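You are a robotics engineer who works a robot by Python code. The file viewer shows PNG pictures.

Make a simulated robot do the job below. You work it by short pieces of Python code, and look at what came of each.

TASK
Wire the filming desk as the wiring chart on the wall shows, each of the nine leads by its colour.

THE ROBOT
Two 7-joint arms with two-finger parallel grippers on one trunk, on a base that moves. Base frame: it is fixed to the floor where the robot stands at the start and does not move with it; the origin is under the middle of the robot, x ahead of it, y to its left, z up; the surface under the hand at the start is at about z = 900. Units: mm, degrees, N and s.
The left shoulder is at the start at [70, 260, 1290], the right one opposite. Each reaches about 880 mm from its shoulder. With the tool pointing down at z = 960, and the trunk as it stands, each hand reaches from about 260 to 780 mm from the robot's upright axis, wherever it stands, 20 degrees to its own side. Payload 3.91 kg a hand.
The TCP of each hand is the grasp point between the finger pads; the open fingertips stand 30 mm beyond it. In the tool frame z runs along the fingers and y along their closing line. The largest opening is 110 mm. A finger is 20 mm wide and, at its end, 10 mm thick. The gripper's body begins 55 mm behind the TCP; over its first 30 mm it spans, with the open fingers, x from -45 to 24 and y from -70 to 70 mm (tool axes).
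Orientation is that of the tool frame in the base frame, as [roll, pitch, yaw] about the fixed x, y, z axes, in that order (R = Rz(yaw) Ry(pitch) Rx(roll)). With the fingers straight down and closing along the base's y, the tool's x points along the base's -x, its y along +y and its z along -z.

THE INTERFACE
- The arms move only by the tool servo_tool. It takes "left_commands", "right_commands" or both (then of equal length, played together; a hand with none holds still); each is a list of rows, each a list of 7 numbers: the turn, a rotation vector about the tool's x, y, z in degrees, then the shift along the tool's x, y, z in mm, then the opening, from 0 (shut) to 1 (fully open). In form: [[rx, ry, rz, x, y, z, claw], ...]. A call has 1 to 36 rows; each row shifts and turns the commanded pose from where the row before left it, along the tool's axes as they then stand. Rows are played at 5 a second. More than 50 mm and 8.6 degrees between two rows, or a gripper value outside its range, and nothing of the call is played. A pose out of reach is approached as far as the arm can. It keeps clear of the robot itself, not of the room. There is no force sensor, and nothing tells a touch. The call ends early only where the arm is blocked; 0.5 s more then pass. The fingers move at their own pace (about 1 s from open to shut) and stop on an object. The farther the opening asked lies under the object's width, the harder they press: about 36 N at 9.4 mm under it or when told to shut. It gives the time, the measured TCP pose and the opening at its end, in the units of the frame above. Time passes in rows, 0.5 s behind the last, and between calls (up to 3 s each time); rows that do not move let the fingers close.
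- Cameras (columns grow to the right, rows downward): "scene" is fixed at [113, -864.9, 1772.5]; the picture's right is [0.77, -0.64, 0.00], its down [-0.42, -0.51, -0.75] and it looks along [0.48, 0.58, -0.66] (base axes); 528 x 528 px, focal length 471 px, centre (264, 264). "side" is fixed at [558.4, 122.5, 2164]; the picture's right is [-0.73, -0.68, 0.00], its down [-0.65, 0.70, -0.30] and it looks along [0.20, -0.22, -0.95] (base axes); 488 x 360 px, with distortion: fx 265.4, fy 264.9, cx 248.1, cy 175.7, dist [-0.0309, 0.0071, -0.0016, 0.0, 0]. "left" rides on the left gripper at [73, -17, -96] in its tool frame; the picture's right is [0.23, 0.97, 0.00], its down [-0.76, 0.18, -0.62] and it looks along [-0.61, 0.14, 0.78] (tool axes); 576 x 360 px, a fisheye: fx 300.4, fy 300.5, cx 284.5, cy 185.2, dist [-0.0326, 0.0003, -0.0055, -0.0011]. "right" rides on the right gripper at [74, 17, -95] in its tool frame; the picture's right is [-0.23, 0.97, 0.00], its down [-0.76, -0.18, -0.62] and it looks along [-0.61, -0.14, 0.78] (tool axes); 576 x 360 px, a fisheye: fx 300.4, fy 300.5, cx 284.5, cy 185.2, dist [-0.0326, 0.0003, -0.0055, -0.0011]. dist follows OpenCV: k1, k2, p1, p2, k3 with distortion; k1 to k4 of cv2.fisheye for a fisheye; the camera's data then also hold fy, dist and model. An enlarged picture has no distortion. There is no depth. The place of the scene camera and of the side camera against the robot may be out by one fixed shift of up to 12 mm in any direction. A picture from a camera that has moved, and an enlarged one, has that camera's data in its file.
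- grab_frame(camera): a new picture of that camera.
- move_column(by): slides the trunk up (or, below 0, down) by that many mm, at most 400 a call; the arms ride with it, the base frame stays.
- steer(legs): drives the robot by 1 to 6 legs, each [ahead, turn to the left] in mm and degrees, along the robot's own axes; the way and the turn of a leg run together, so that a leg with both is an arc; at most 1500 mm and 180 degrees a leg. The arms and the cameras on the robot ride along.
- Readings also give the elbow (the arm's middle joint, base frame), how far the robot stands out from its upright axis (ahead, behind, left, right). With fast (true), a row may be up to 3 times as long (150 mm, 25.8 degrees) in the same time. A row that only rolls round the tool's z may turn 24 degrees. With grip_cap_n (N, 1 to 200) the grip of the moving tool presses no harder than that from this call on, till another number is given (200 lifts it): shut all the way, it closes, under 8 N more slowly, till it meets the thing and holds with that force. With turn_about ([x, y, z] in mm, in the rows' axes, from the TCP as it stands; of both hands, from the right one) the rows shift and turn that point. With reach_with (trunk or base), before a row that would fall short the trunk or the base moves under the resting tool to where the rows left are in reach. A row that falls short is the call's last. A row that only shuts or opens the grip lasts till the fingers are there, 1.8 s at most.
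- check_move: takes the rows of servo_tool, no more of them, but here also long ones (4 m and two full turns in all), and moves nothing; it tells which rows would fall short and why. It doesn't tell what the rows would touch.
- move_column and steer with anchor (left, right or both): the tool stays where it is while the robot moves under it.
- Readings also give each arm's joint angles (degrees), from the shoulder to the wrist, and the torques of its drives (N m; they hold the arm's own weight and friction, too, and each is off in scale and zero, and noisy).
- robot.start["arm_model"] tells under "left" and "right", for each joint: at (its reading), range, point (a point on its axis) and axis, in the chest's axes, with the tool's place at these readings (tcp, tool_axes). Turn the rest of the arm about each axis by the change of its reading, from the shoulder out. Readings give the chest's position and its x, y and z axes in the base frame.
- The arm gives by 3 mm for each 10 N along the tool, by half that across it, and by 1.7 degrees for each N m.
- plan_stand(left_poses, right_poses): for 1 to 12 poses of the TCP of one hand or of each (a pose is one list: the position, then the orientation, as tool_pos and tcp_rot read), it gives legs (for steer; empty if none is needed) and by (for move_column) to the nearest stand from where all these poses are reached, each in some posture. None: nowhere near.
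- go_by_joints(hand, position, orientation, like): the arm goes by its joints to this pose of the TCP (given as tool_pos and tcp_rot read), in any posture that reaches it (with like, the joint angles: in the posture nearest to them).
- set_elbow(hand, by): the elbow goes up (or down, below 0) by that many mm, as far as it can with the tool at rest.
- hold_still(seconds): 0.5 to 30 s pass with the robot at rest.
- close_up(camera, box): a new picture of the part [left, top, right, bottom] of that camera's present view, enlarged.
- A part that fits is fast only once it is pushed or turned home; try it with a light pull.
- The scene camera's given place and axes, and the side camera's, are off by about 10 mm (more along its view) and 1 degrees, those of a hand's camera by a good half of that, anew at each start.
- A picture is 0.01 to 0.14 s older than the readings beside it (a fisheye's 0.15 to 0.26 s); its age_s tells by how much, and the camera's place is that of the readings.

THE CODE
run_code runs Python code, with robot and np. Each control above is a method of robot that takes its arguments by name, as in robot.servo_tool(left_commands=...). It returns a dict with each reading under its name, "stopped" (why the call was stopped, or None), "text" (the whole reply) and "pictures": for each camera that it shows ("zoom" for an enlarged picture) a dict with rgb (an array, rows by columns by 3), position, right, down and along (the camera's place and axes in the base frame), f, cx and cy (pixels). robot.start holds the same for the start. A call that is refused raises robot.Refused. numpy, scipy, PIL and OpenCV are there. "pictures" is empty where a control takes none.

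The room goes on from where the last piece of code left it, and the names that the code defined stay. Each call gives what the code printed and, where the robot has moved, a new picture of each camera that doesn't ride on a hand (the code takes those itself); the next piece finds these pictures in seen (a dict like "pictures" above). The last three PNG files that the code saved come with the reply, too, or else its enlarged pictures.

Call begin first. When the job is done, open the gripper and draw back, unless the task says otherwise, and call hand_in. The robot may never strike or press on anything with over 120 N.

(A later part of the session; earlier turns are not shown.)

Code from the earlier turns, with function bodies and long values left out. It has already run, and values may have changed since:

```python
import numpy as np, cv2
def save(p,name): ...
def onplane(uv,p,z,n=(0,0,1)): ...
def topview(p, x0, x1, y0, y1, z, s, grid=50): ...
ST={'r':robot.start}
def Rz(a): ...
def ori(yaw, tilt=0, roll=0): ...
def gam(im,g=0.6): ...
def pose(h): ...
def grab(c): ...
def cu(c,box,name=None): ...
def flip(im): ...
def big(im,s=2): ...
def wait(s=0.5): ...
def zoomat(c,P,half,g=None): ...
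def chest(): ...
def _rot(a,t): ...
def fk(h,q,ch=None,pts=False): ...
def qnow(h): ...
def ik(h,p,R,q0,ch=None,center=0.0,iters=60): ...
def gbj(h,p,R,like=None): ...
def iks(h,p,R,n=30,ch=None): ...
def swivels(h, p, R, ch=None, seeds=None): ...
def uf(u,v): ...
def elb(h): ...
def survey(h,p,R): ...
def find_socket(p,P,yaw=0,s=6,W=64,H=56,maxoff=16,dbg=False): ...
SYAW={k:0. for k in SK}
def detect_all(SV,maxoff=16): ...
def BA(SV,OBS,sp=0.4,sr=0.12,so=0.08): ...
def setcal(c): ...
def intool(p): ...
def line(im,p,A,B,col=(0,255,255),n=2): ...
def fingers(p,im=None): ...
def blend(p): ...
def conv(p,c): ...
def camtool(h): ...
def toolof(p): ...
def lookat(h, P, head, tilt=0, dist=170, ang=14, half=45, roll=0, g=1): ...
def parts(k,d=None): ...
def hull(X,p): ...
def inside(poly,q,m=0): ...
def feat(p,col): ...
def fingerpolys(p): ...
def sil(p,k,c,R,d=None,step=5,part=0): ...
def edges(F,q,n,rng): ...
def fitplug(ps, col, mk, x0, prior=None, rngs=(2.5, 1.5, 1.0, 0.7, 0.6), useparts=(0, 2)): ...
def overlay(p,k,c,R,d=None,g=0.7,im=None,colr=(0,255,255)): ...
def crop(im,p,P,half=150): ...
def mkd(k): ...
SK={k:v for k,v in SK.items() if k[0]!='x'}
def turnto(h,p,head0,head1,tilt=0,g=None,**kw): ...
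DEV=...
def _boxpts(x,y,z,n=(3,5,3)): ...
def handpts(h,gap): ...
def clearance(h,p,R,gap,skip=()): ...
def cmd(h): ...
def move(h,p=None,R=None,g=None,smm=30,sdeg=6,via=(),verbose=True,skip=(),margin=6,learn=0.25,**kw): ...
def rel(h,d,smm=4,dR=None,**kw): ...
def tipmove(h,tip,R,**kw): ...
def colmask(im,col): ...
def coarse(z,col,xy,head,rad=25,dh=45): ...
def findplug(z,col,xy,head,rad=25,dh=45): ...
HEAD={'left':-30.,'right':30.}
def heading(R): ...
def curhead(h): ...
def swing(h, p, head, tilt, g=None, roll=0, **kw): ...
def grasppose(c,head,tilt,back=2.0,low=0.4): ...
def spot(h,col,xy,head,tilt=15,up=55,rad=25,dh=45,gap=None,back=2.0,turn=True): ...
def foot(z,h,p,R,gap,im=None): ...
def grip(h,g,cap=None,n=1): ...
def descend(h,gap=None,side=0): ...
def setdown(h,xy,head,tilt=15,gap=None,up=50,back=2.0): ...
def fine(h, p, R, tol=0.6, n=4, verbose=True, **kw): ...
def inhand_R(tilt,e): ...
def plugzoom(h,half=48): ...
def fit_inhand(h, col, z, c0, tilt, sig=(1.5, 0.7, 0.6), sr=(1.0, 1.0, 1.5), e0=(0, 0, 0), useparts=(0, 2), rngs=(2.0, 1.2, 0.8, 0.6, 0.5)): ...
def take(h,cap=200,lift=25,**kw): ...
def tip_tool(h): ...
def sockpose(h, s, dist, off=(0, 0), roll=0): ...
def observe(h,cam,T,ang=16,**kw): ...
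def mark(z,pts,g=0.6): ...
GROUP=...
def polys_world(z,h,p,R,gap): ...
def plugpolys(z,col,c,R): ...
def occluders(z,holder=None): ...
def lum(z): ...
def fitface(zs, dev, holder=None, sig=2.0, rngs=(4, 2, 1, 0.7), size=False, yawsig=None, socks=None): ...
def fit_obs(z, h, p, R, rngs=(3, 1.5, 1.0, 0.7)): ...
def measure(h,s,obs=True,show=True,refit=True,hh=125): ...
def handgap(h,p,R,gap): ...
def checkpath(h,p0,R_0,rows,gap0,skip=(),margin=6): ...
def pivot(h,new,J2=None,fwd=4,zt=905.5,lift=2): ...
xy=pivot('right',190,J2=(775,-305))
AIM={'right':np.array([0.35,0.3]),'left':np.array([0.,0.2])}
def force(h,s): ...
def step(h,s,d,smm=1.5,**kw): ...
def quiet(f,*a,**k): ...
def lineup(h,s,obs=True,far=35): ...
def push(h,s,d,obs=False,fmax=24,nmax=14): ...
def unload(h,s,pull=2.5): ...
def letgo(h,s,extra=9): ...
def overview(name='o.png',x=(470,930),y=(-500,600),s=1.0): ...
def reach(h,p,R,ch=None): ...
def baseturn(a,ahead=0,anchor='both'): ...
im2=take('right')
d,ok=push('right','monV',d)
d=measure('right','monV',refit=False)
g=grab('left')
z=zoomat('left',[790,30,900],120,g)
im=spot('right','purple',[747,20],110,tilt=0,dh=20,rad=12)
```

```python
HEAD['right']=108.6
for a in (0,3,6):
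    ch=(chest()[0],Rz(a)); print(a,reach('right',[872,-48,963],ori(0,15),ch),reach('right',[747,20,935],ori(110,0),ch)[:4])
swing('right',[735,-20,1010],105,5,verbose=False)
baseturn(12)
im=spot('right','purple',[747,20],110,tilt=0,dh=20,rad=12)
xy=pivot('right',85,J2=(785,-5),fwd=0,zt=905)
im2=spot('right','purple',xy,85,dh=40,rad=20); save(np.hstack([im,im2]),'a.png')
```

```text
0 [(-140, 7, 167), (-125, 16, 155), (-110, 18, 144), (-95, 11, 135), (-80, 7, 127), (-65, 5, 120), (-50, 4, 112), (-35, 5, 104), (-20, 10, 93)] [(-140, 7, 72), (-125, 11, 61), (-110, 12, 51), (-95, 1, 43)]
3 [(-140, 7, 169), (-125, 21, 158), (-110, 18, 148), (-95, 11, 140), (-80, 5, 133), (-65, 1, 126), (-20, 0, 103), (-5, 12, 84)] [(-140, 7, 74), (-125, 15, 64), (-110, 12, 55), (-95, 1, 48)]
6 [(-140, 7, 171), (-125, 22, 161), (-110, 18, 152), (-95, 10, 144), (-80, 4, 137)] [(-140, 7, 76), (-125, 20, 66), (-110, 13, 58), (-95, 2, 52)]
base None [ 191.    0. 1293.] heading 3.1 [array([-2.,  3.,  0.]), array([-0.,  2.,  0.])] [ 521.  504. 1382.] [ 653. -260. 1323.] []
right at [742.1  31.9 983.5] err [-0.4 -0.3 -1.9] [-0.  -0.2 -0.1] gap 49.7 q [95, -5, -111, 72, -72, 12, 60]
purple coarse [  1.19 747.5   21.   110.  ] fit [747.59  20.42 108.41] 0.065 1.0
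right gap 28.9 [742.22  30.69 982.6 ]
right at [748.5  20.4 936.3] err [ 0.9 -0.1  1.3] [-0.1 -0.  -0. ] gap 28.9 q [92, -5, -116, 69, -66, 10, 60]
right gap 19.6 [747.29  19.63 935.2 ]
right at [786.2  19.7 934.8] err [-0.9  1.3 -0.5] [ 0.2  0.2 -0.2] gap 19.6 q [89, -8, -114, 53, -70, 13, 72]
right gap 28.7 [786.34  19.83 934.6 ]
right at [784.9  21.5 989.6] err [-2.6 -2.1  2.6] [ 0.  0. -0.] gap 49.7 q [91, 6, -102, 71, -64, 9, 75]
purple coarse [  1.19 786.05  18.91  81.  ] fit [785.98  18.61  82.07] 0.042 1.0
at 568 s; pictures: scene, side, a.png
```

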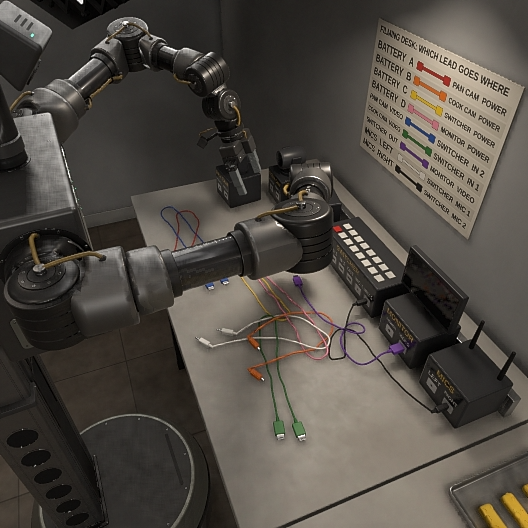

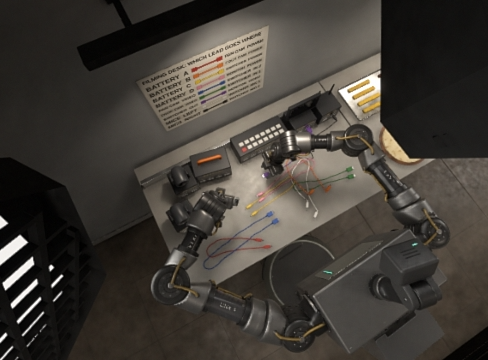

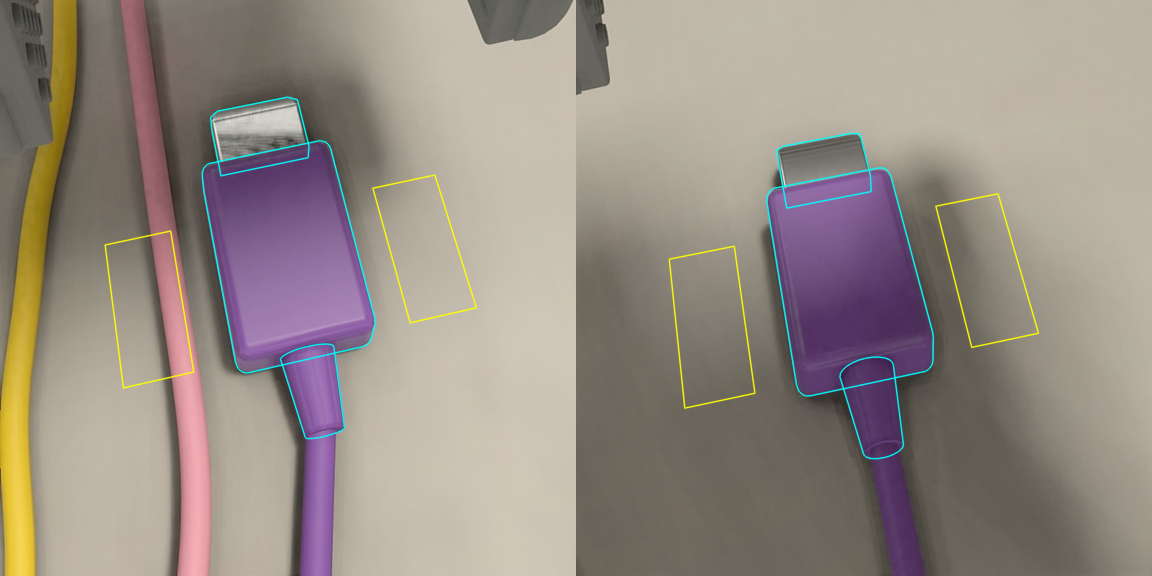

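```python
def insert(h,s,obs=True,**kw):
    d=lineup(h,s,obs=obs)
    if np.abs(d[1:]-AIM[h]).max()>0.9: print('not lined up'); return False
    d,ok=push(h,s,d,**kw); print('seated' if ok else 'NOT seated')
    d=quiet(measure,h,s,obs=obs,refit=False); print('  final',d)
    if ok:
        d2=unload(h,s)
        if d2[0]>d[0]-0.7: letgo(h,s); return True
        print('came out on the pull')
    return False
im=take('right'); save(im,'a.png')
swing('right',[790,-30,1000],25,15,smm=12,verbose=False)
observe('left',np.array([760,270,1090.]),SK['out'])
insert('right','out')
```

```text
right gap 31.5 [785.26  21.48 989.3 ]
right at [784.8   8.7 932.6] err [ 0.2 -0.3  0.6] [ 0.   0.1 -0.1] gap 31.5 q [85, 7, -103, 69, -61, 4, 75]
right gap 19.4 [785.25   8.29 932.3 ]
right gap 18.5 [785.44   8.35 932.3 ]
right in hand [ 1.01  0.24  0.05 -0.1   0.17  0.18] c [-3.29  0.24 28.85] 0.054 0.99
right in hand [ 0.03  0.02 -0.   -0.14  0.35  0.39] c [-3.32  0.26 28.86] 0.05 1.0
left gap 110.1 [ 740.49  269.38 1101.3 ]
left at [ 825.7  180.4 1076.4] err [-1.3 -0.4  2.9] [-0.  -0.1 -0.1] gap 110.1 q [94, 38, -103, 92, -35, 8, 85]
  elbow [ 553.  489. 1308.] head -60 tilt 44
right in hand [ 0.   -0.03  0.   -0.03  0.44  0.37] c [-3.32  0.23 28.86] 0.059 1.0
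 own   [-9.24  0.36  0.9 ] face [ 0.8  -0.24 -1.4 ] 127 0.07 1.0
 watch [-9.2   0.55  0.55] face [ 0.83 -1.25 -0.54] 222 0.08 plug [-0.1   0.39 -0.02] 148 0.05
 tip - hole [-9.04  0.35  0.6 ]   plug angles [ 0.15 -0.25  0.13]
  lined [-3.29  0.11 -0.6 ]
  lined [-2.14  1.01 -0.03]
  lined [-2.39  0.2   0.68]
  lined [-1.88  0.3   0.38]
  push [0.78 0.49 0.1 ] F [ 1.1  0.5 -1.5]
  push [2.25 0.32 0.16] F [ 3.7 -0.1 -1.2]
  push [3.73 0.2  0.2 ] F [ 7.7 -0.5 -1.6]
  push [6.87 0.1  0.17] F [ 9.  -0.7 -1.4]
  push [8.94 0.1  0.15] F [ 9.4  0.  -1.2]
  push [9.02 0.13 0.1 ] F [15.2  1.3 -3.2]
seated
  final [ 9.16  0.12 -0.04]
  pulled [9.08 0.11 0.08] F [-1.9  0.7  0.9]
at 600 s; pictures: scene, side, a.png, m.png
```

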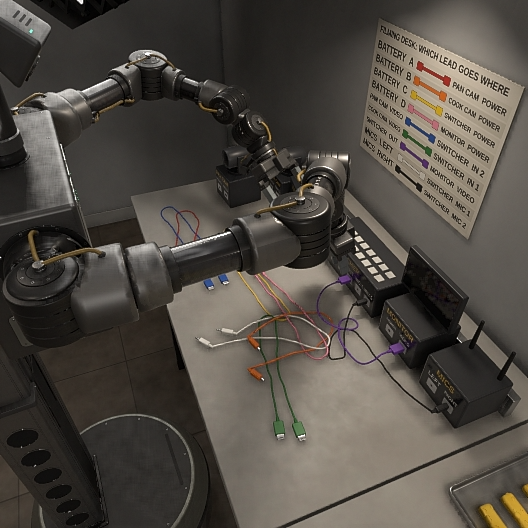

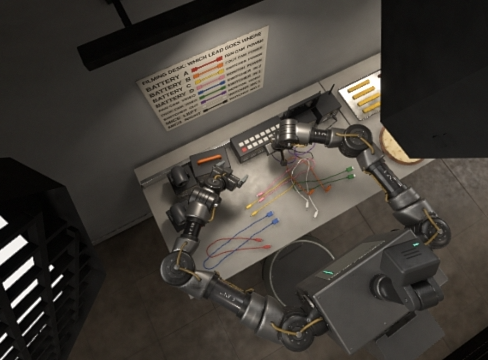

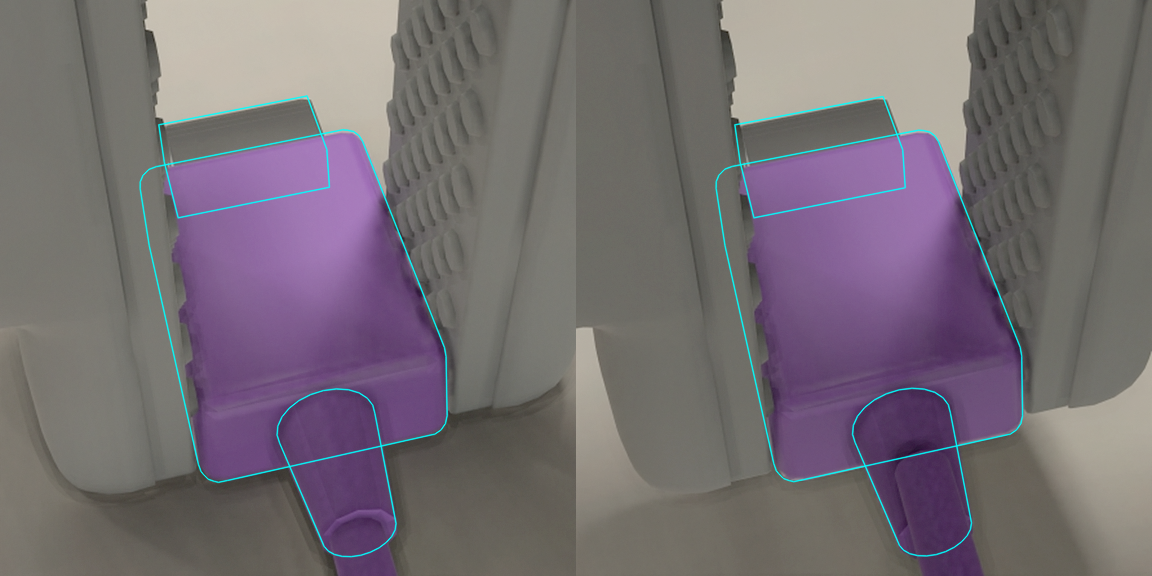

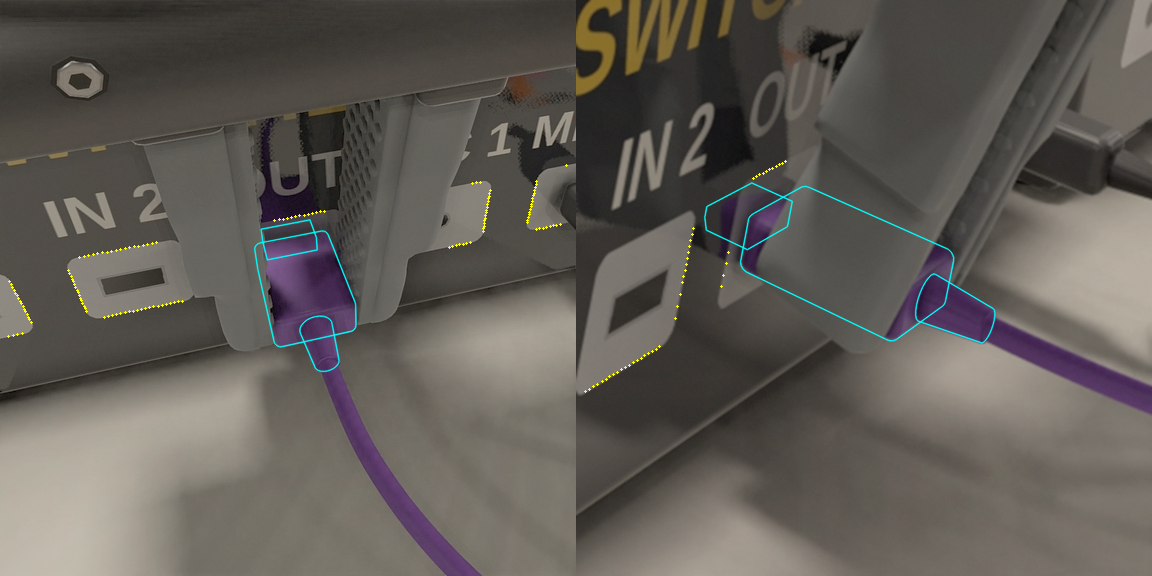

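```python
swing('right',[720,-200,1070],25,15,g=1)
swing('left',[730,230,1050],-15,22); wait()
zb=[cu('left',b) for b in ([60,0,300,240],[170,0,410,240])]; gb=grab('left')
def setdev(dev,c,yaw):
    S=GROUP[dev]; C0=np.mean([SK[s] for s in S],0); dR=Rz(yaw-SYAW[S[0]]); c=np.array([c[0],c[1],C0[2]])
    for s in S: SK[s]=c+dR@(SK[s]-C0); SYAW[s]=yaw
    for k in DEV:
        if k.startswith(dev) or (dev,k) in(('mon','scr'),('mic','ant')): DEV[k][:3]=[c[0],c[1],yaw]
def refdev(dev,zs,holder=None,rngs=(8,4,2,1,0.7)):
    for it in range(2):
        f=fitface(zs,dev,holder,sig=8,rngs=rngs if it==0 else (2,1,0.7),yawsig=5); S=GROUP[dev]; C0=np.mean([SK[s] for s in S],0)
        setdev(dev,C0+f['t'],SYAW[S[0]]+f['yaw']); print(dev,(C0+f['t']),round(SYAW[S[0]],2),f['n'],round(f['med'],2),round(f['inl'],2))
save(gam(big(flip(gb))),'a.png')
print('old battery',np.mean([SK[s] for s in 'ABCD'],0))
```

```text
right at [ 719.8 -198.6 1068.8] err [-0.2  1.4 -1.2] [-0.1  0.   0.1] gap 109.9 q [104, 38, -105, 117, -71, -5, 147]
left at [ 729.6  230.2 1049.8] err [-0.4  0.2 -0.2] [ 0.2 -0.1  0.1] gap 110.1 q [103, 35, -107, 114, -66, -14, 150]
old battery [883.17 224.47 938.  ]
at 605 s; pictures: scene, side, a.png
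```

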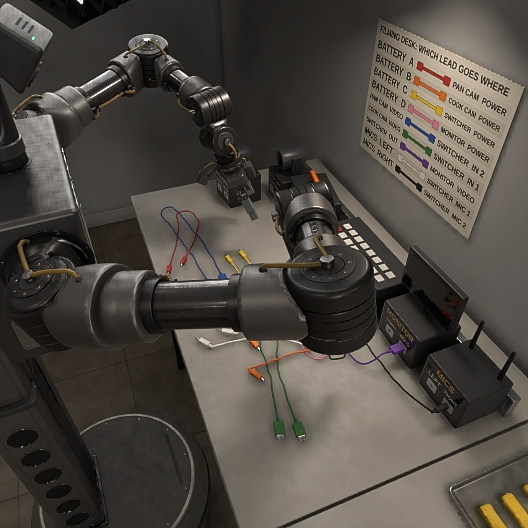

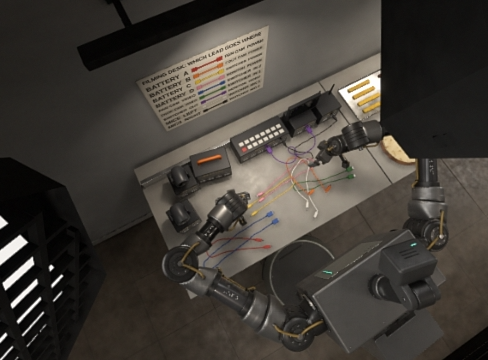

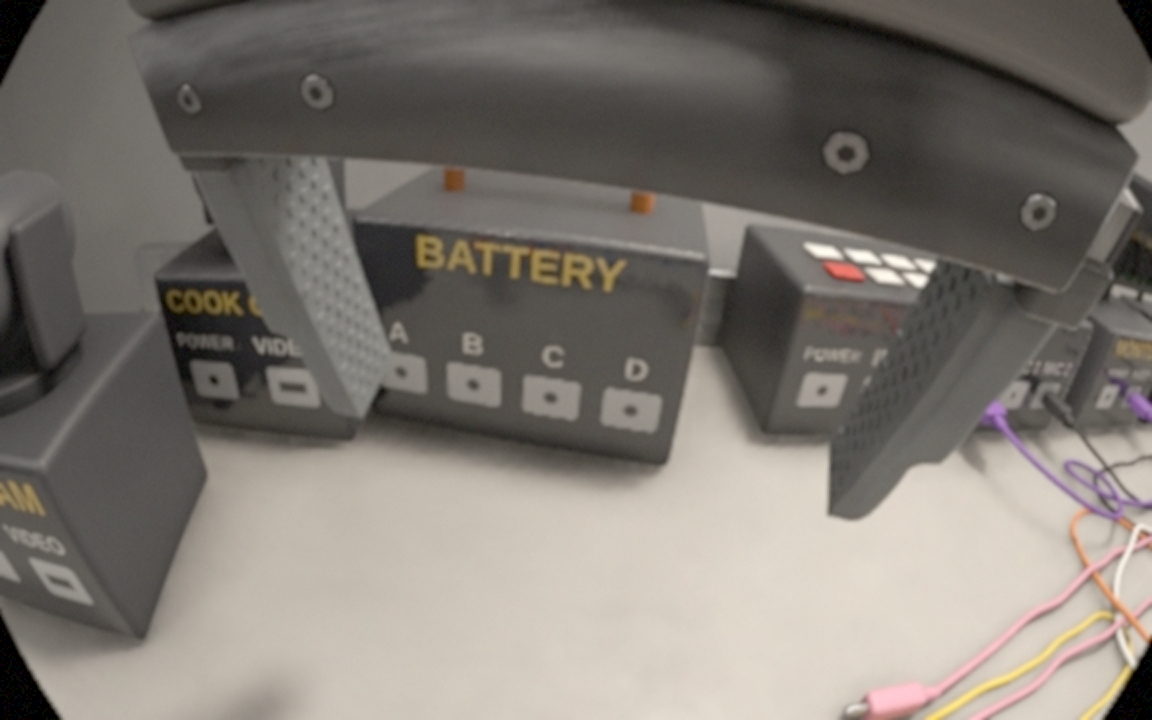

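```python
SK0={k:v.copy() for k,v in SK.items()}; 
SK['panP']=np.array([719.0,477.0,937.9]); SK['panV']=np.array([724.3,427.2,937.9]); SYAW['panP']=SYAW['panV']=6.0
SYAW['cookP']=SYAW['cookV']=0.8
SK0={k:v.copy() for k,v in SK.items()}; SYAW0=dict(SYAW)
H=onplane([uf(401,371),uf(473,384),uf(551,398),uf(630,410)],gb,938); print(H)
dd=H[0]-H[3]; setdev('bat',H.mean(0),-np.degrees(np.arctan2(dd[0],dd[1])))
refdev('bat',zb[1]); refdev('cook',cu('left',[380,90,560,270]))
print(onplane([uf(666,463),uf(355,437)],gb,900))
for a in (3,-3,-8):
    ch=(chest()[0],Rz(a))
    for P_,tl in [([770,458,1060],30),([770,512,1075],30),([954,512,1060],30),([872,537,963],18)]:
        o=[(int(q[2]),int(m),e.round().astype(int).tolist()) for q,m,e in swivels('left',P_,ori(0,tl),ch) if m>3]; print(a,P_,o[1:4])
```

```text
[[893.08 310.93 938.  ]
 [885.07 271.63 938.  ]
 [876.51 232.06 938.  ]
 [869.4  193.43 938.  ]]
bat [880.85 252.23 938.31] -11.2 261 0.12 0.98
bat [880.85 252.23 938.31] -11.2 261 0.12 0.98
cook [868.6  388.66 940.38] -0.21 113 0.04 1.0
cook [868.58 388.65 940.39] -0.21 113 0.05 1.0
[[874.49 167.91 900.  ]
 [881.96 338.45 900.  ]]
3 [770, 458, 1060] [(-125, 22, [448, 578, 1359]), (-110, 26, [444, 586, 1329]), (-95, 20, [443, 589, 1300])]
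3 [770, 512, 1075] [(-125, 22, [423, 593, 1357]), (-110, 26, [421, 599, 1330]), (-95, 20, [421, 601, 1305])]
3 [954, 512, 1060] [(-125, 22, [588, 433, 1306]), (-20, 10, [585, 438, 1261]), (-5, 20, [578, 441, 1225])]
3 [872, 537, 963] [(-125, 22, [562, 478, 1280]), (-110, 27, [563, 475, 1263]), (-95, 20, [566, 468, 1249])]
-3 [770, 458, 1060] [(-125, 22, [450, 589, 1343]), (-110, 24, [448, 593, 1319]), (-95, 18, [447, 595, 1297])]
-3 [770, 512, 1075] [(-125, 22, [423, 602, 1338]), (-110, 23, [422, 605, 1318]), (-95, 19, [423, 606, 1300])]
-3 [954, 512, 1060] [(-125, 22, [585, 472, 1326]), (-110, 31, [586, 473, 1309]), (-95, 25, [589, 471, 1294])]
-3 [872, 537, 963] [(-125, 22, [564, 503, 1292]), (-110, 28, [561, 506, 1273]), (-95, 21, [559, 506, 1255])]
-8 [770, 458, 1060] [(-125, 22, [449, 594, 1324]), (-110, 21, [448, 596, 1308]), (-95, 18, [448, 596, 1294])]
-8 [770, 512, 1075] [(-125, 22, [423, 605, 1315]), (-110, 20, [423, 606, 1304]), (-95, 17, [423, 606, 1295])]
-8 [954, 512, 1060] [(-125, 22, [586, 490, 1332]), (-110, 31, [586, 494, 1313]), (-95, 25, [586, 494, 1295])]
-8 [872, 537, 963] [(-125, 22, [565, 517, 1296]), (-110, 28, [561, 521, 1277]), (-95, 22, [559, 522, 1259])]
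at 605 s; pictures: 1034_zoom.png
```

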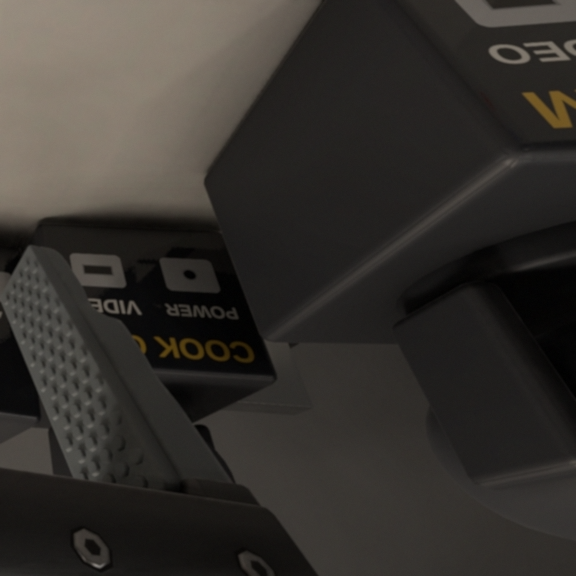

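```python
setdev('cook',[871.5,389.1],0.8)
for k in ('bat',): DEV[k][3]=174
swing('left',[680,330,1150],0,25,verbose=False)
swing('left',[690,450,1140],6,25); print(elb('left')); wait()
g=grab('left'); C=np.array([721.7,452.1,0])+Rz(6)@[55,0,0]
z=zoomat('left',C+[0,0,1040],110,g); im=gam(z,0.6).copy()
for yy in(-40,40):
    line(im,z,C+Rz(6)@[-17,yy,1063],C+Rz(6)@[17,yy,1063]); line(im,z,C+Rz(6)@[-17,yy,1063],C+Rz(6)@[-17,yy,1005])
line(im,z,C+Rz(6)@[-45,0,1080],C+Rz(6)@[45,0,1080]); line(im,z,C+Rz(6)@[-55,-55,996],C+Rz(6)@[-55,55,996])
save(big(flip(im),1.4),'a.png')
```

```text
left at [ 690.3  452.8 1138.4] err [ 0.3  2.8 -1.6] [ 0.  -0.1  0.2] gap 110.1 q [122, 63, -115, 117, -73, -6, 145]
[ 402.  595. 1384.]
at 608 s; pictures: scene, side, a.png
```

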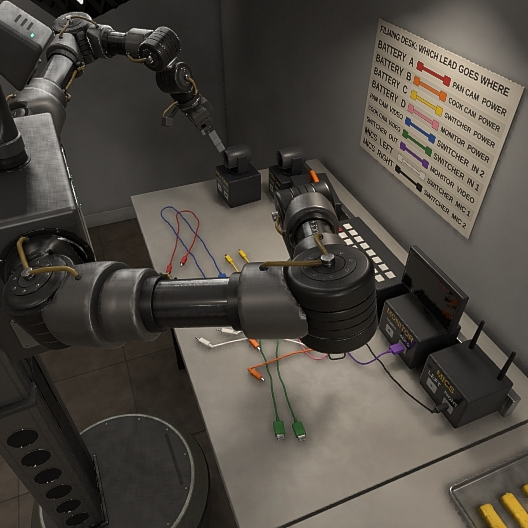

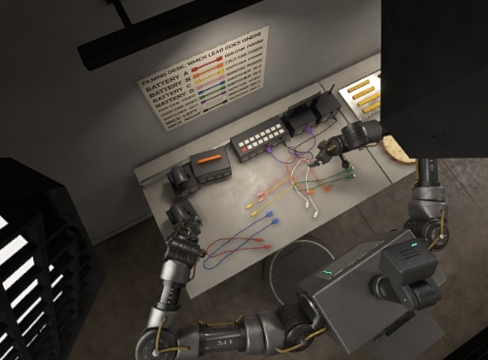

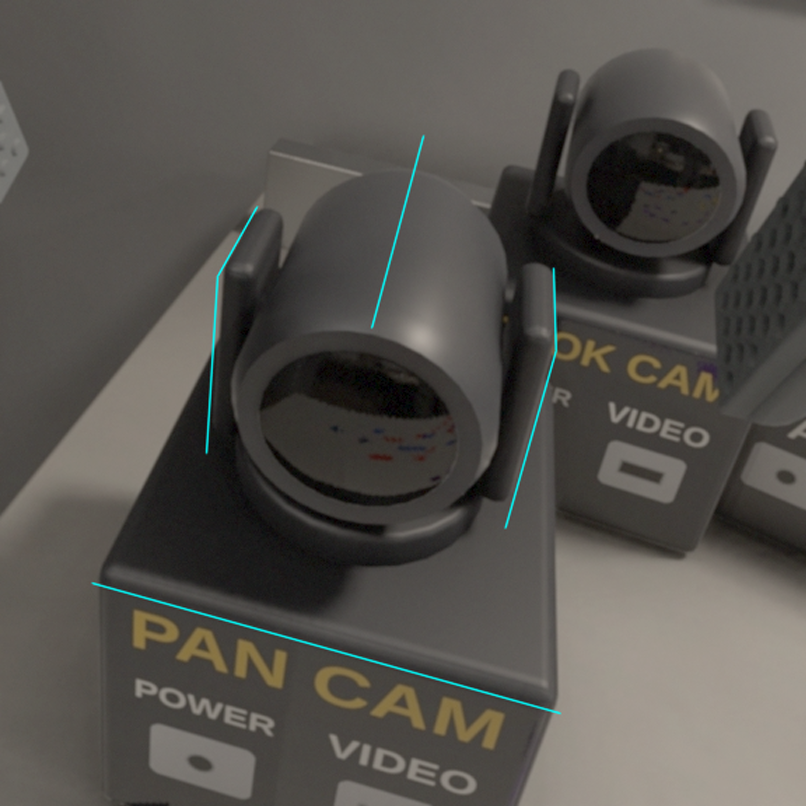

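```python
PANG=dict(off=np.array([-7,0,1058.]),tilt=28)
pg=C+Rz(6)@PANG['off']; Rg=ori(6,28)
print(clearance('left',pg,Rg,110)[:4])
move('left',pg-70*Rg[:,2],Rg,smm=12,verbose=False)
move('left',pg,Rg,smm=7,margin=1)
tq0=np.array(ST['r']['left_joint torques'])
grip('left',0,cap=10,n=3); grip('left',0,cap=200,n=2)
g=grab('left'); save(gam(flip(g)),'a.png')
sc=grab('scene'); z=zoomat('scene',C+[0,0,1020],50,sc); save(gam(z),'b.png'); print(np.array(ST['r']['left_joint torques'])-tq0)
```

```text
[(np.float64(13.900547810463074), 'finger', 'panhead'), (np.float64(15.51680755112578), 'body', 'panhead'), (np.float64(29.81685658637275), 'finger', 'pan'), (np.float64(58.67068216936939), 'cam', 'panhead')]
left at [ 769.4  456.  1058.5] err [-0.1 -1.1  0.5] [0.1 0.3 0.2] gap 110.1 q [108, 56, -118, 101, -56, -13, 136]
left gap 80.1 [ 769.12  456.75 1057.1 ]
left gap 80.0 [ 769.12  456.75 1057.1 ]
[ 0.97 -1.15  0.76  0.42  0.31  0.33 -0.01]
at 616 s; pictures: scene, side, a.png, b.png
```

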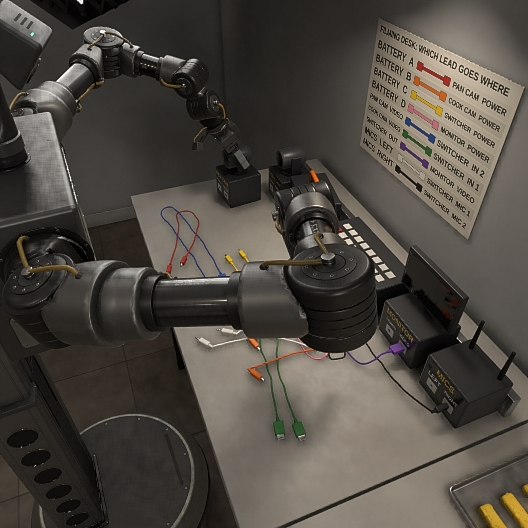

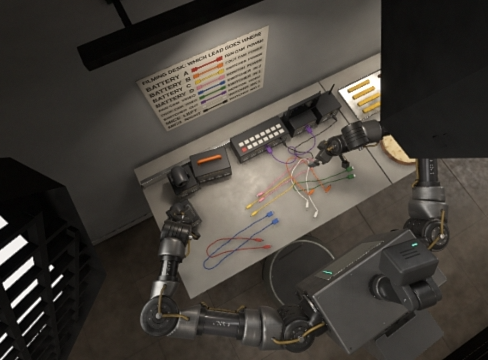

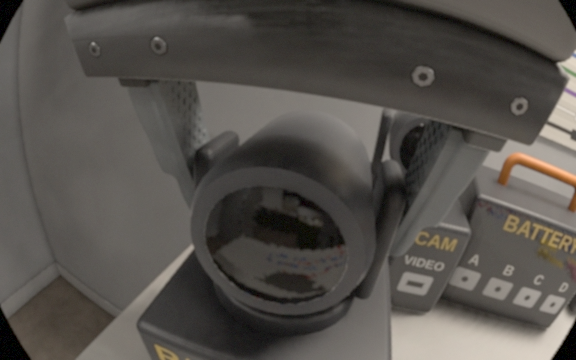

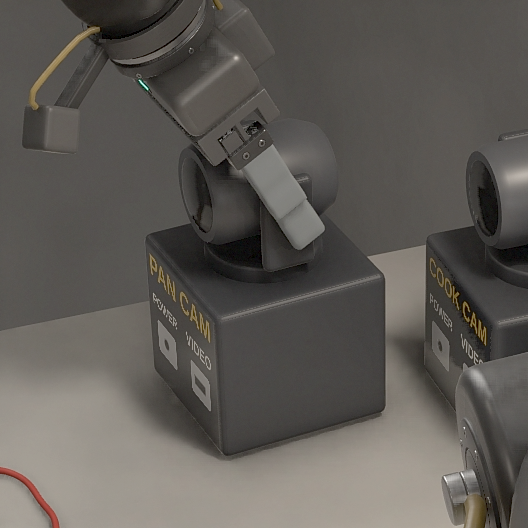

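```python
def wrench(h,tq0,pt=None):
    p,R,P,A=fk(h,qnow(h),pts=True); J=np.cross(A,(p if pt is None else pt)-P)/1000
    dt=np.array(ST['r'][h+'_joint torques'])-tq0; w=1/np.array([1.2,0.7,0.6,0.6,0.15,0.15,0.1])
    return np.linalg.lstsq(J*w[:,None],dt*w,rcond=None)[0].round(1)
def panpose(face,yaw,dz=0):
    return np.array([face[0],face[1],dz])+Rz(yaw)@(PANG['off']+[55,0,0]),ori(yaw,PANG['tilt'])
SKP=('pan','panhead')
rel('left',[0,0,14],smm=3,skip=SKP); print('weight',wrench('left',tq0))
sc=grab('scene'); z1=zoomat('scene',C+[0,0,1000],50,sc)
move('left',*panpose([722,510],0,14),smm=8,skip=SKP); HEAD['left']=0
move('left',*panpose([790,510],0,14),smm=8,skip=SKP); print(elb('left'))
sd=grab('side'); z2=zoomat('side',[860,480,960],40,sd)
save(gam(z1),'a.png'); save(gam(z2),'b.png')
```

```text
left at [ 768.   456.5 1073. ] err [-1.4 -0.3  0.9] [-0.1  0.   0.2] gap 80.1 q [110, 56, -117, 102, -59, -12, 137]
weight [ 0.5 -0.1 15.4]
left at [ 769.2  510.3 1070.2] err [-0.8  0.3 -1.8] [-0.3 -0.   0.1] gap 80.1 q [111, 61, -119, 95, -54, -5, 120]
left at [ 837.3  510.7 1071.5] err [-0.7  0.7 -0.5] [0.1 0.2 0. ] gap 80.1 q [108, 51, -119, 78, -52, 2, 116]
[ 487.  553. 1350.]
at 623 s; pictures: scene, side, a.png, b.png
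```

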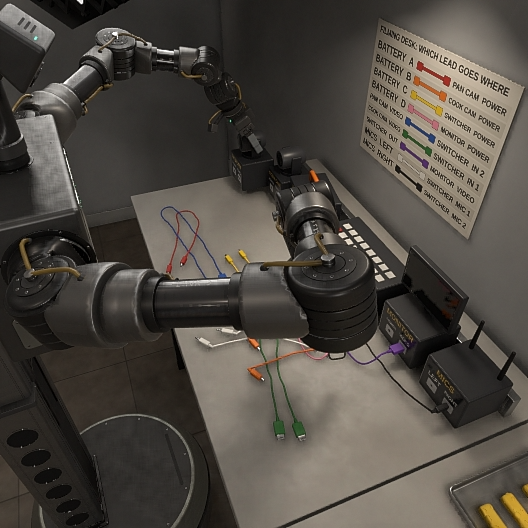

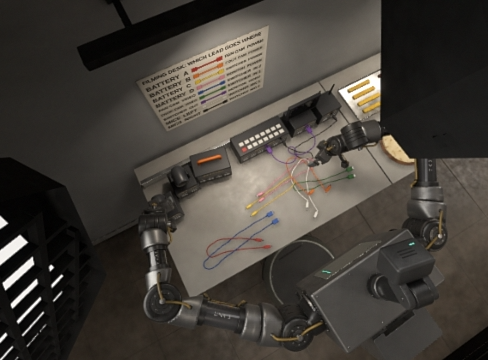

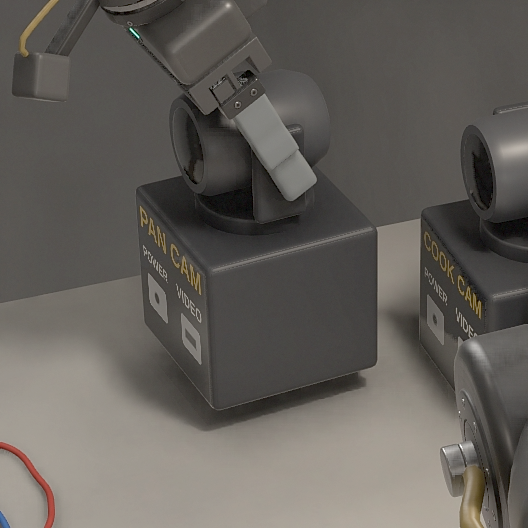

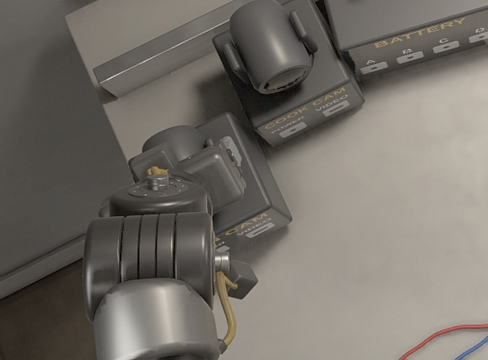

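```python
move('left',*panpose([860,510],0,12),smm=8,skip=SKP)
move('left',*panpose([900,510],0,10),smm=5,skip=SKP); print(elb('left'))
tq1=np.array(ST['r']['left_joint torques'])
for dz in (4,0,-2):
    move('left',*panpose([900,510],0,dz),smm=2,skip=SKP,learn=0); print(dz,wrench('left',tq1))
sc=grab('scene'); z1=zoomat('scene',[950,500,1000],40,sc)
sd=grab('side'); z2=zoomat('side',[930,480,960],35,sd)
save(gam(z1),'a.png'); save(gam(z2),'b.png')
```

```text
left at [ 906.4  509.  1071.7] err [-1.6 -1.   1.7] [0.1 0.2 0. ] gap 80.1 q [102, 39, -119, 54, -50, 12, 110]
left at [ 945.4  510.1 1069.4] err [-2.6  0.1  1.4] [0.1 0.3 0.3] gap 80.1 q [98, 27, -124, 31, -49, 25, 106]
[ 586.  435. 1318.]
left at [ 946.2  509.6 1063.3] err [-1.8 -0.4  1.3] [0.3 0.4 0.4] gap 80.1 q [96, 27, -122, 28, -50, 25, 104]
4 [ 0.1 -1.   0.9]
left at [ 946.1  510.7 1059.9] err [-1.9  0.7  1.9] [0.3 0.4 0.4] gap 80.1 q [95, 26, -121, 28, -50, 24, 103]
0 [ 0.9 -0.7  0.3]
left at [ 945.6  510.3 1058. ] err [-2.4  0.3  2. ] [0.2 0.1 0.2] gap 80.1 q [95, 27, -121, 28, -49, 24, 103]
-2 [-1.8 -0.7  1. ]
at 630 s; pictures: scene, side, a.png, b.png
```

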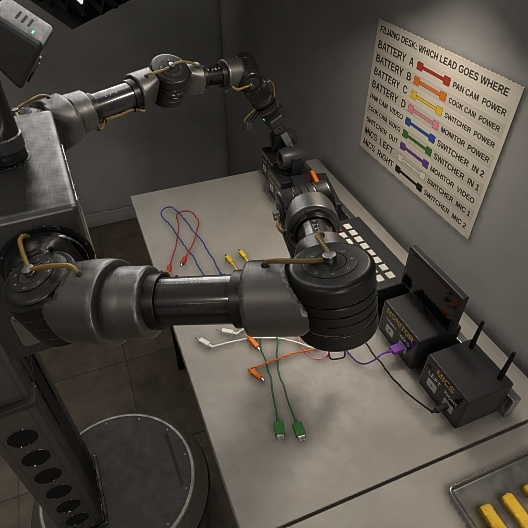

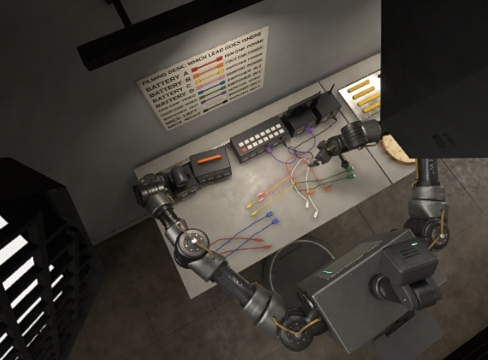

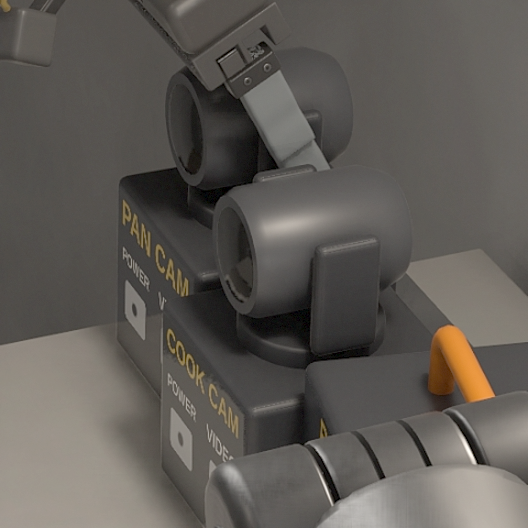

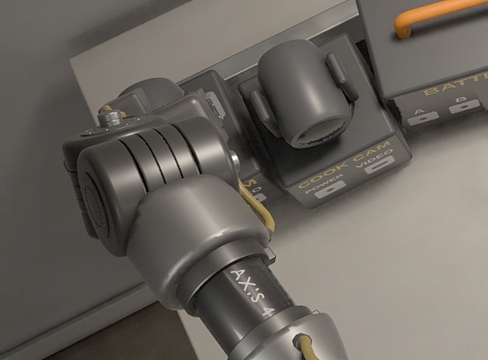

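```python
for i in range(5):
    rel('left',[0,0,-2],smm=2,skip=SKP,learn=0,verbose=False); w=wrench('left',tq1); print(pose('left')[0],w)
    if w[2]<-9: break
if w[2]<-9:
    grip('left',1,cap=200); p,R=cmd('left')
    setdev('pan',[898,510],0)
    move('left',p-75*R[:,2],R,smm=8,skip=SKP)
    swing('left',[770,480,1040],-3,22); wait()
    z=zoomat('left',[898,510,938],90); refdev('pan',z); save(gam(flip(z)),'a.png')
```

```text
left at [ 945.8  510.6 1058. ] err [-2.2  0.6  4. ] [-0.   0.2  0.4] gap 80.1 q [95, 26, -121, 27, -49, 25, 103]
[ 945.76  510.58 1058.  ] [ 1.9 -0.5 -3.1]
left at [ 945.4  510.7 1057.9] err [-2.6  0.7  5.9] [-0.  -0.   0.2] gap 80.1 q [95, 26, -121, 27, -49, 25, 103]
[ 945.42  510.67 1057.9 ] [ 2.7 -0.  -8. ]
left at [ 945.1  510.7 1057.7] err [-2.9  0.7  7.7] [ 0.1 -0.1  0.2] gap 80.1 q [95, 27, -121, 27, -49, 24, 103]
[ 945.1   510.67 1057.7 ] [  3.6   0.5 -11.8]
left gap 109.6 [ 949.65  511.25 1049.5 ]
left at [ 912.   511.7 1116.5] err [-0.8  1.7  0.3] [ 0.2 -0.1  0.1] gap 109.6 q [103, 37, -113, 48, -57, 13, 104]
left at [ 769.6  480.1 1040.6] err [-0.4  0.1  0.6] [ 0.2 -0.6 -0.1] gap 109.6 q [102, 57, -111, 92, -59, -5, 118]
pan [893.95 510.52 938.43] 0.08 144 0.09 0.99
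pan [893.93 510.52 938.45] 0.07 144 0.09 0.99
at 638 s; pictures: scene, side, a.png
```

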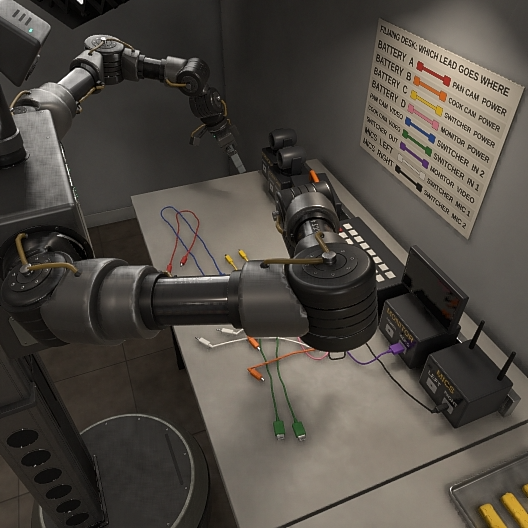

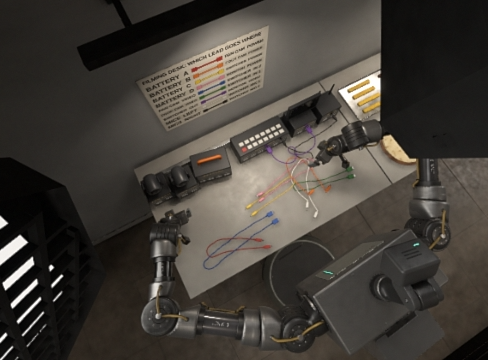

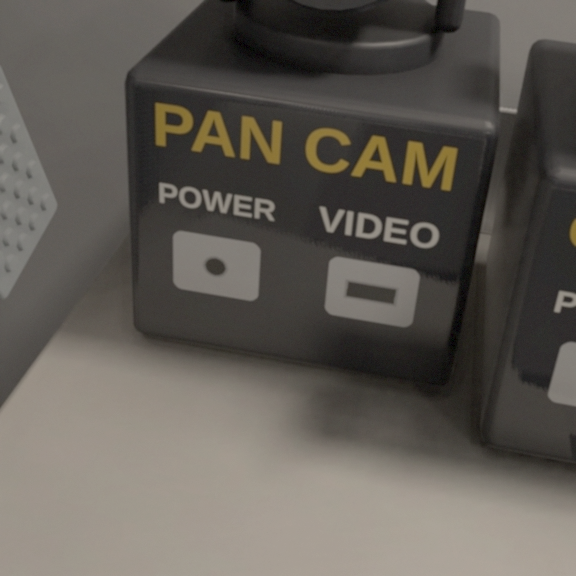

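```python
def nudge(h,dev,yoff,dist,yaw=None,z=925,stepmm=3,fmax=26,tilt=25):
    S=GROUP[dev]; C0=np.mean([SK[s] for s in S],0); F=Rz(SYAW[S[0]]); hd=SYAW[S[0]] if yaw is None else yaw; R=ori(hd,tilt); f=Rz(hd)@[1,0,0]
    c=C0+F@[0,yoff,0]; c[2]=z; p=c-R@[-10,0,30]
    quiet(grip,h,0.02,cap=200); swing(h,p-f*30,hd,tilt,smm=15,verbose=False); move(h,p-f*5,R,smm=5,verbose=False)
    tq=np.array(ST['r'][h+'_joint torques']); x0=pose(h)[0]@f+5; sk=tuple(k for k in DEV if k.startswith(dev))
    for i in range(int(dist/stepmm)):
        quiet(rel,h,f*stepmm,smm=1.5,skip=sk,learn=0,verbose=False); w=wrench(h,tq,pose(h)[0]+R@[-10,0,30]); print('  adv %.1f'%(pose(h)[0]@f-x0),w)
        if w@f>fmax: break
    quiet(move,h,p-f*30,R,smm=5,skip=sk)
nudge('left','pan',0,39)
swing('left',[790,470,1030],-3,22,g=1); wait()
z=zoomat('left',[900,510,938],90); refdev('pan',z,rngs=(12,6,3,1,0.7))
```

```text
adv -1.9 [-1.2 -0.5  1.4]
  adv -0.6 [ 2.9 -0.4  0.7]
  adv -0.3 [ 6.6 -0.2  2.1]
  adv 1.5 [11.3 -0.6  2. ]
  adv 1.7 [17.5 -0.3 -0.6]
  adv -0.0 [23.6  0.1  1.1]
Traceback (most recent call last):
  File "code108", line 11, in <module>
    nudge('left','pan',0,39)
    ~~~~~^^^^^^^^^^^^^^^^^^^
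  File "code108", line 8, in nudge
    quiet(rel,h,f*stepmm,smm=1.5,skip=sk,learn=0,verbose=False); w=wrench(h,tq,pose(h)[0]+R@[-10,0,30]); print('  adv %.1f'%(pose(h)[0]@f-x0),w)
    ~~~~~^^^^^^^^^^^^^^^^^^^^^^^^^^^^^^^^^^^^^^^^^^^^^^^^^^^^^^
  File "code83", line 16, in checkpath
    if d<lim and d<c0[(n,k)]-0.3: raise RuntimeError('clearance %s %s-%s %.1f at row %d %s'%(h,n,k,d,i,p.round()))
                                  ^^^^^^^^^^^^^^^^^^^^^^^^^^^^^^^^^^^^^^^^^^^^^^^^^^^^^^^^^^^^^^^^^^^^^^^^^^^^^^^^
RuntimeError: clearance left body-cook 4.8 at row 1 [888. 510. 948.]
at 648 s; pictures: scene, side
```

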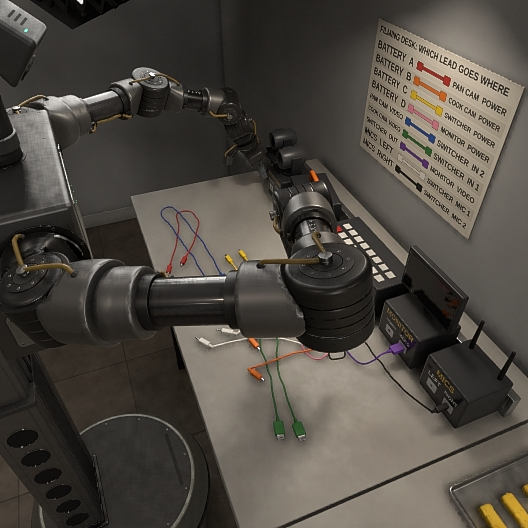

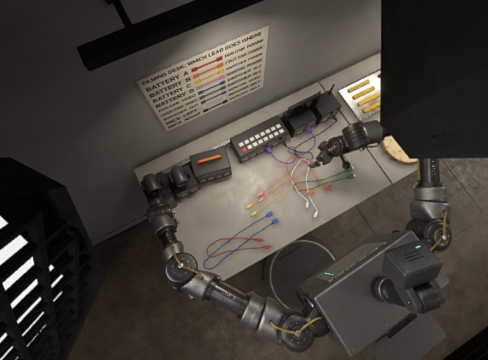

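```python
quiet(rel,'left',[-60,0,10],smm=5,skip=('pan','panhead','cook','cookhead'))
swing('left',[790,470,1030],-3,22,g=1); wait()
z=zoomat('left',[900,510,938],90); refdev('pan',z,rngs=(12,6,3,1,0.7))
nudge('left','cook',0,45,fmax=19,z=940)
swing('left',[770,390,1030],-3,22,g=1); wait()
z=zoomat('left',[880,389,938],90); save(gam(flip(z)),'a.png')
```

```text
left at [ 792.7  468.5 1030.9] err [ 2.7 -1.5  0.9] [-0.1 -0.3 -0.1] gap 110.3 q [97, 54, -106, 86, -60, -5, 116]
pan [895.55 510.53 938.28] 0.17 144 0.08 0.97
pan [895.57 510.53 938.26] 0.18 144 0.08 0.97
  adv -0.1 [ 0.1 -0.2  0. ]
  adv 1.1 [ 0.4 -0.1  0.5]
  adv 1.6 [ 8.3 -0.2  0.4]
  adv 4.7 [ 8.8 -0.2  1.3]
  adv 7.9 [9.2 0.1 0.5]
  adv 11.8 [ 7.4 -0.3  2.1]
  adv 14.6 [10.  -0.4 -0.1]
  adv 16.9 [ 9.3 -0.3  1.6]
  adv 20.3 [ 9.2 -0.2  0.3]
  adv 22.5 [10.  -0.1 -0.4]
  adv 25.8 [12.4  0.2 -1.7]
  adv 25.9 [12.9 -0.3  1.4]
  adv 26.1 [19.2  0.3  1.4]
left at [ 770.   388.9 1030.4] err [-0.  -1.1  0.4] [-0.  -0.1 -0.1] gap 110.0 q [94, 50, -100, 99, -66, -13, 130]
at 674 s; pictures: scene, side, a.png
```

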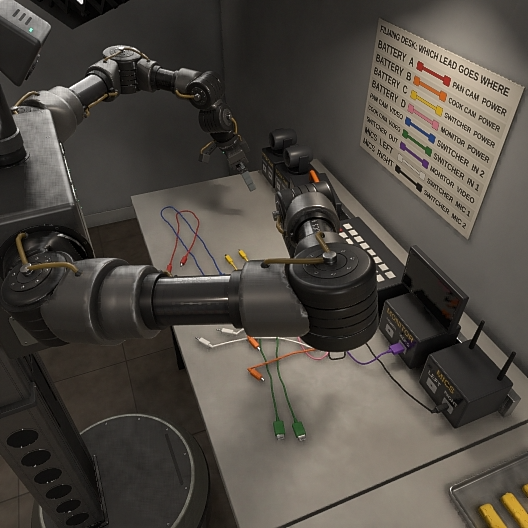

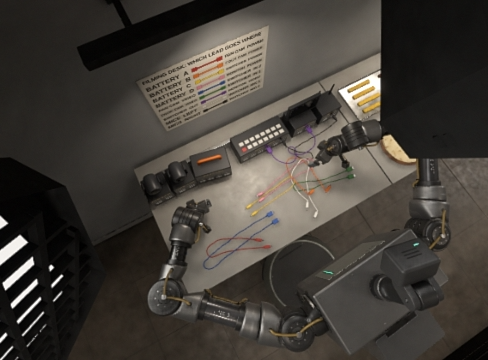

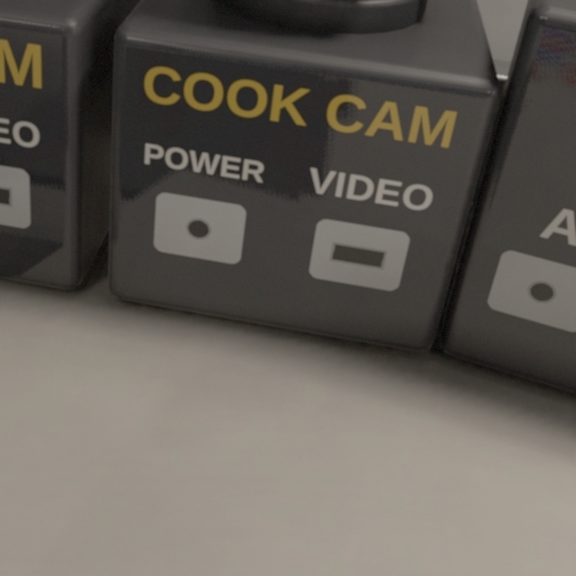

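```python
for k in ('pan','cook'): DEV[k][4]=120; DEV[k][3]=108
for k in ('panhead','cookhead'): DEV[k][7]=12
setdev('cook',[895.7,389],0.2); refdev('cook',z)
nudge('left','bat',-40,48,yaw=-5,fmax=24,z=965)
swing('left',[770,235,1030],-10,22,g=1); wait()
z=zoomat('left',[896,230,938],115); save(gam(flip(z)),'a.png')
```

```text
cook [893.07 390.66 939.22] 0.63 144 0.02 1.0
cook [893.06 390.66 939.22] 0.62 144 0.03 1.0
  adv -2.0 [ 1.3 -0.4 -1.8]
  adv -1.2 [ 3.  -0.5 -0.4]
  adv -0.6 [ 8.6 -1.8 -0.4]
  adv -0.5 [14.4 -3.1 -0.4]
  adv 2.5 [14.8 -2.4 -1.1]
  adv 6.4 [15.2 -2.1 -0.8]
  adv 8.7 [16.5 -2.1 -1.8]
  adv 10.9 [16.  -1.4  0. ]
  adv 13.4 [17.9 -0.2 -0.1]
  adv 18.0 [16.7  0.4 -0. ]
  adv 19.9 [18.1  2.6 -0.3]
  adv 22.3 [19.2  4.1 -0.2]
  adv 22.5 [26.7  4.5 -1.5]
left at [ 771.6  236.3 1029.7] err [ 1.6  1.3 -0.3] [0.1 0.1 0.1] gap 109.3 q [94, 33, -98, 103, -71, -16, 145]
at 693 s; pictures: scene, side, a.png
```

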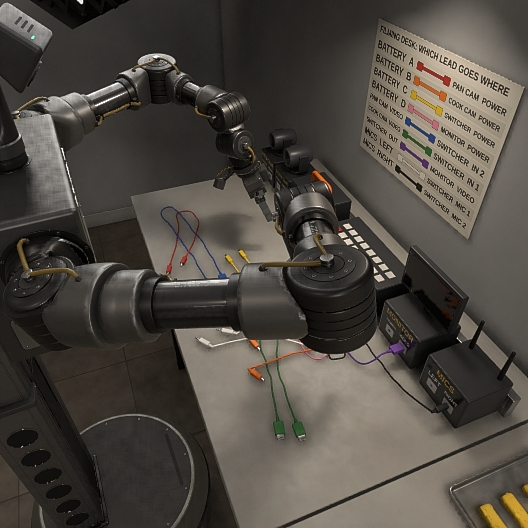

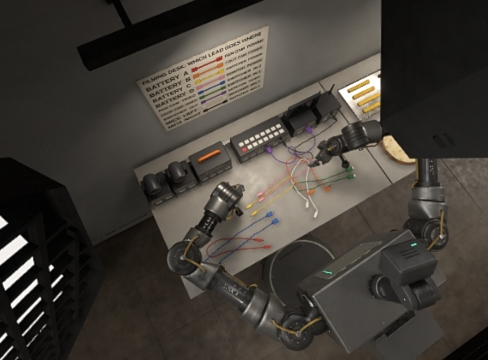

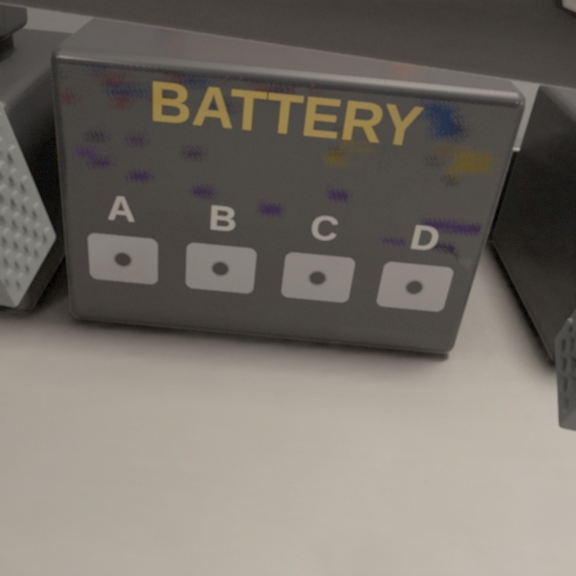

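```python
H=onplane([(575-123,575-259),(575-220,575-268),(575-317,575-277),(575-414,575-287)],z,938); print(H)
dd=H[0]-H[3]; setdev('bat',H.mean(0),-np.degrees(np.arctan2(dd[0],dd[1]))); refdev('bat',z)
setdev('cook',[895.3,390.6],0.3)
swing('left',[720,250,1090],-30,15,verbose=False)
swing('right',[690,-190,1110],25,-8,g=1); wait()
g=grab('right'); T5=zoomat('right',[720,-150,900],130,g); save(gam(topview(T5,560,890,-330,20,906,3,20),0.8),'a.png')
```

```text
[[895.82 295.71 938.  ]
 [896.22 255.92 938.  ]
 [896.63 215.96 938.  ]
 [896.3  175.93 938.  ]]
bat [895.71 235.87 938.35] 0.28 288 0.09 0.99
bat [895.71 235.87 938.35] 0.28 288 0.09 0.99
right at [ 689.5 -190.7 1110.3] err [-0.5 -0.7  0.3] [-0.3  0.2  0.1] gap 109.9 q [117, 25, -117, 106, -74, 26, 145]
at 696 s; pictures: scene, side, a.png
```

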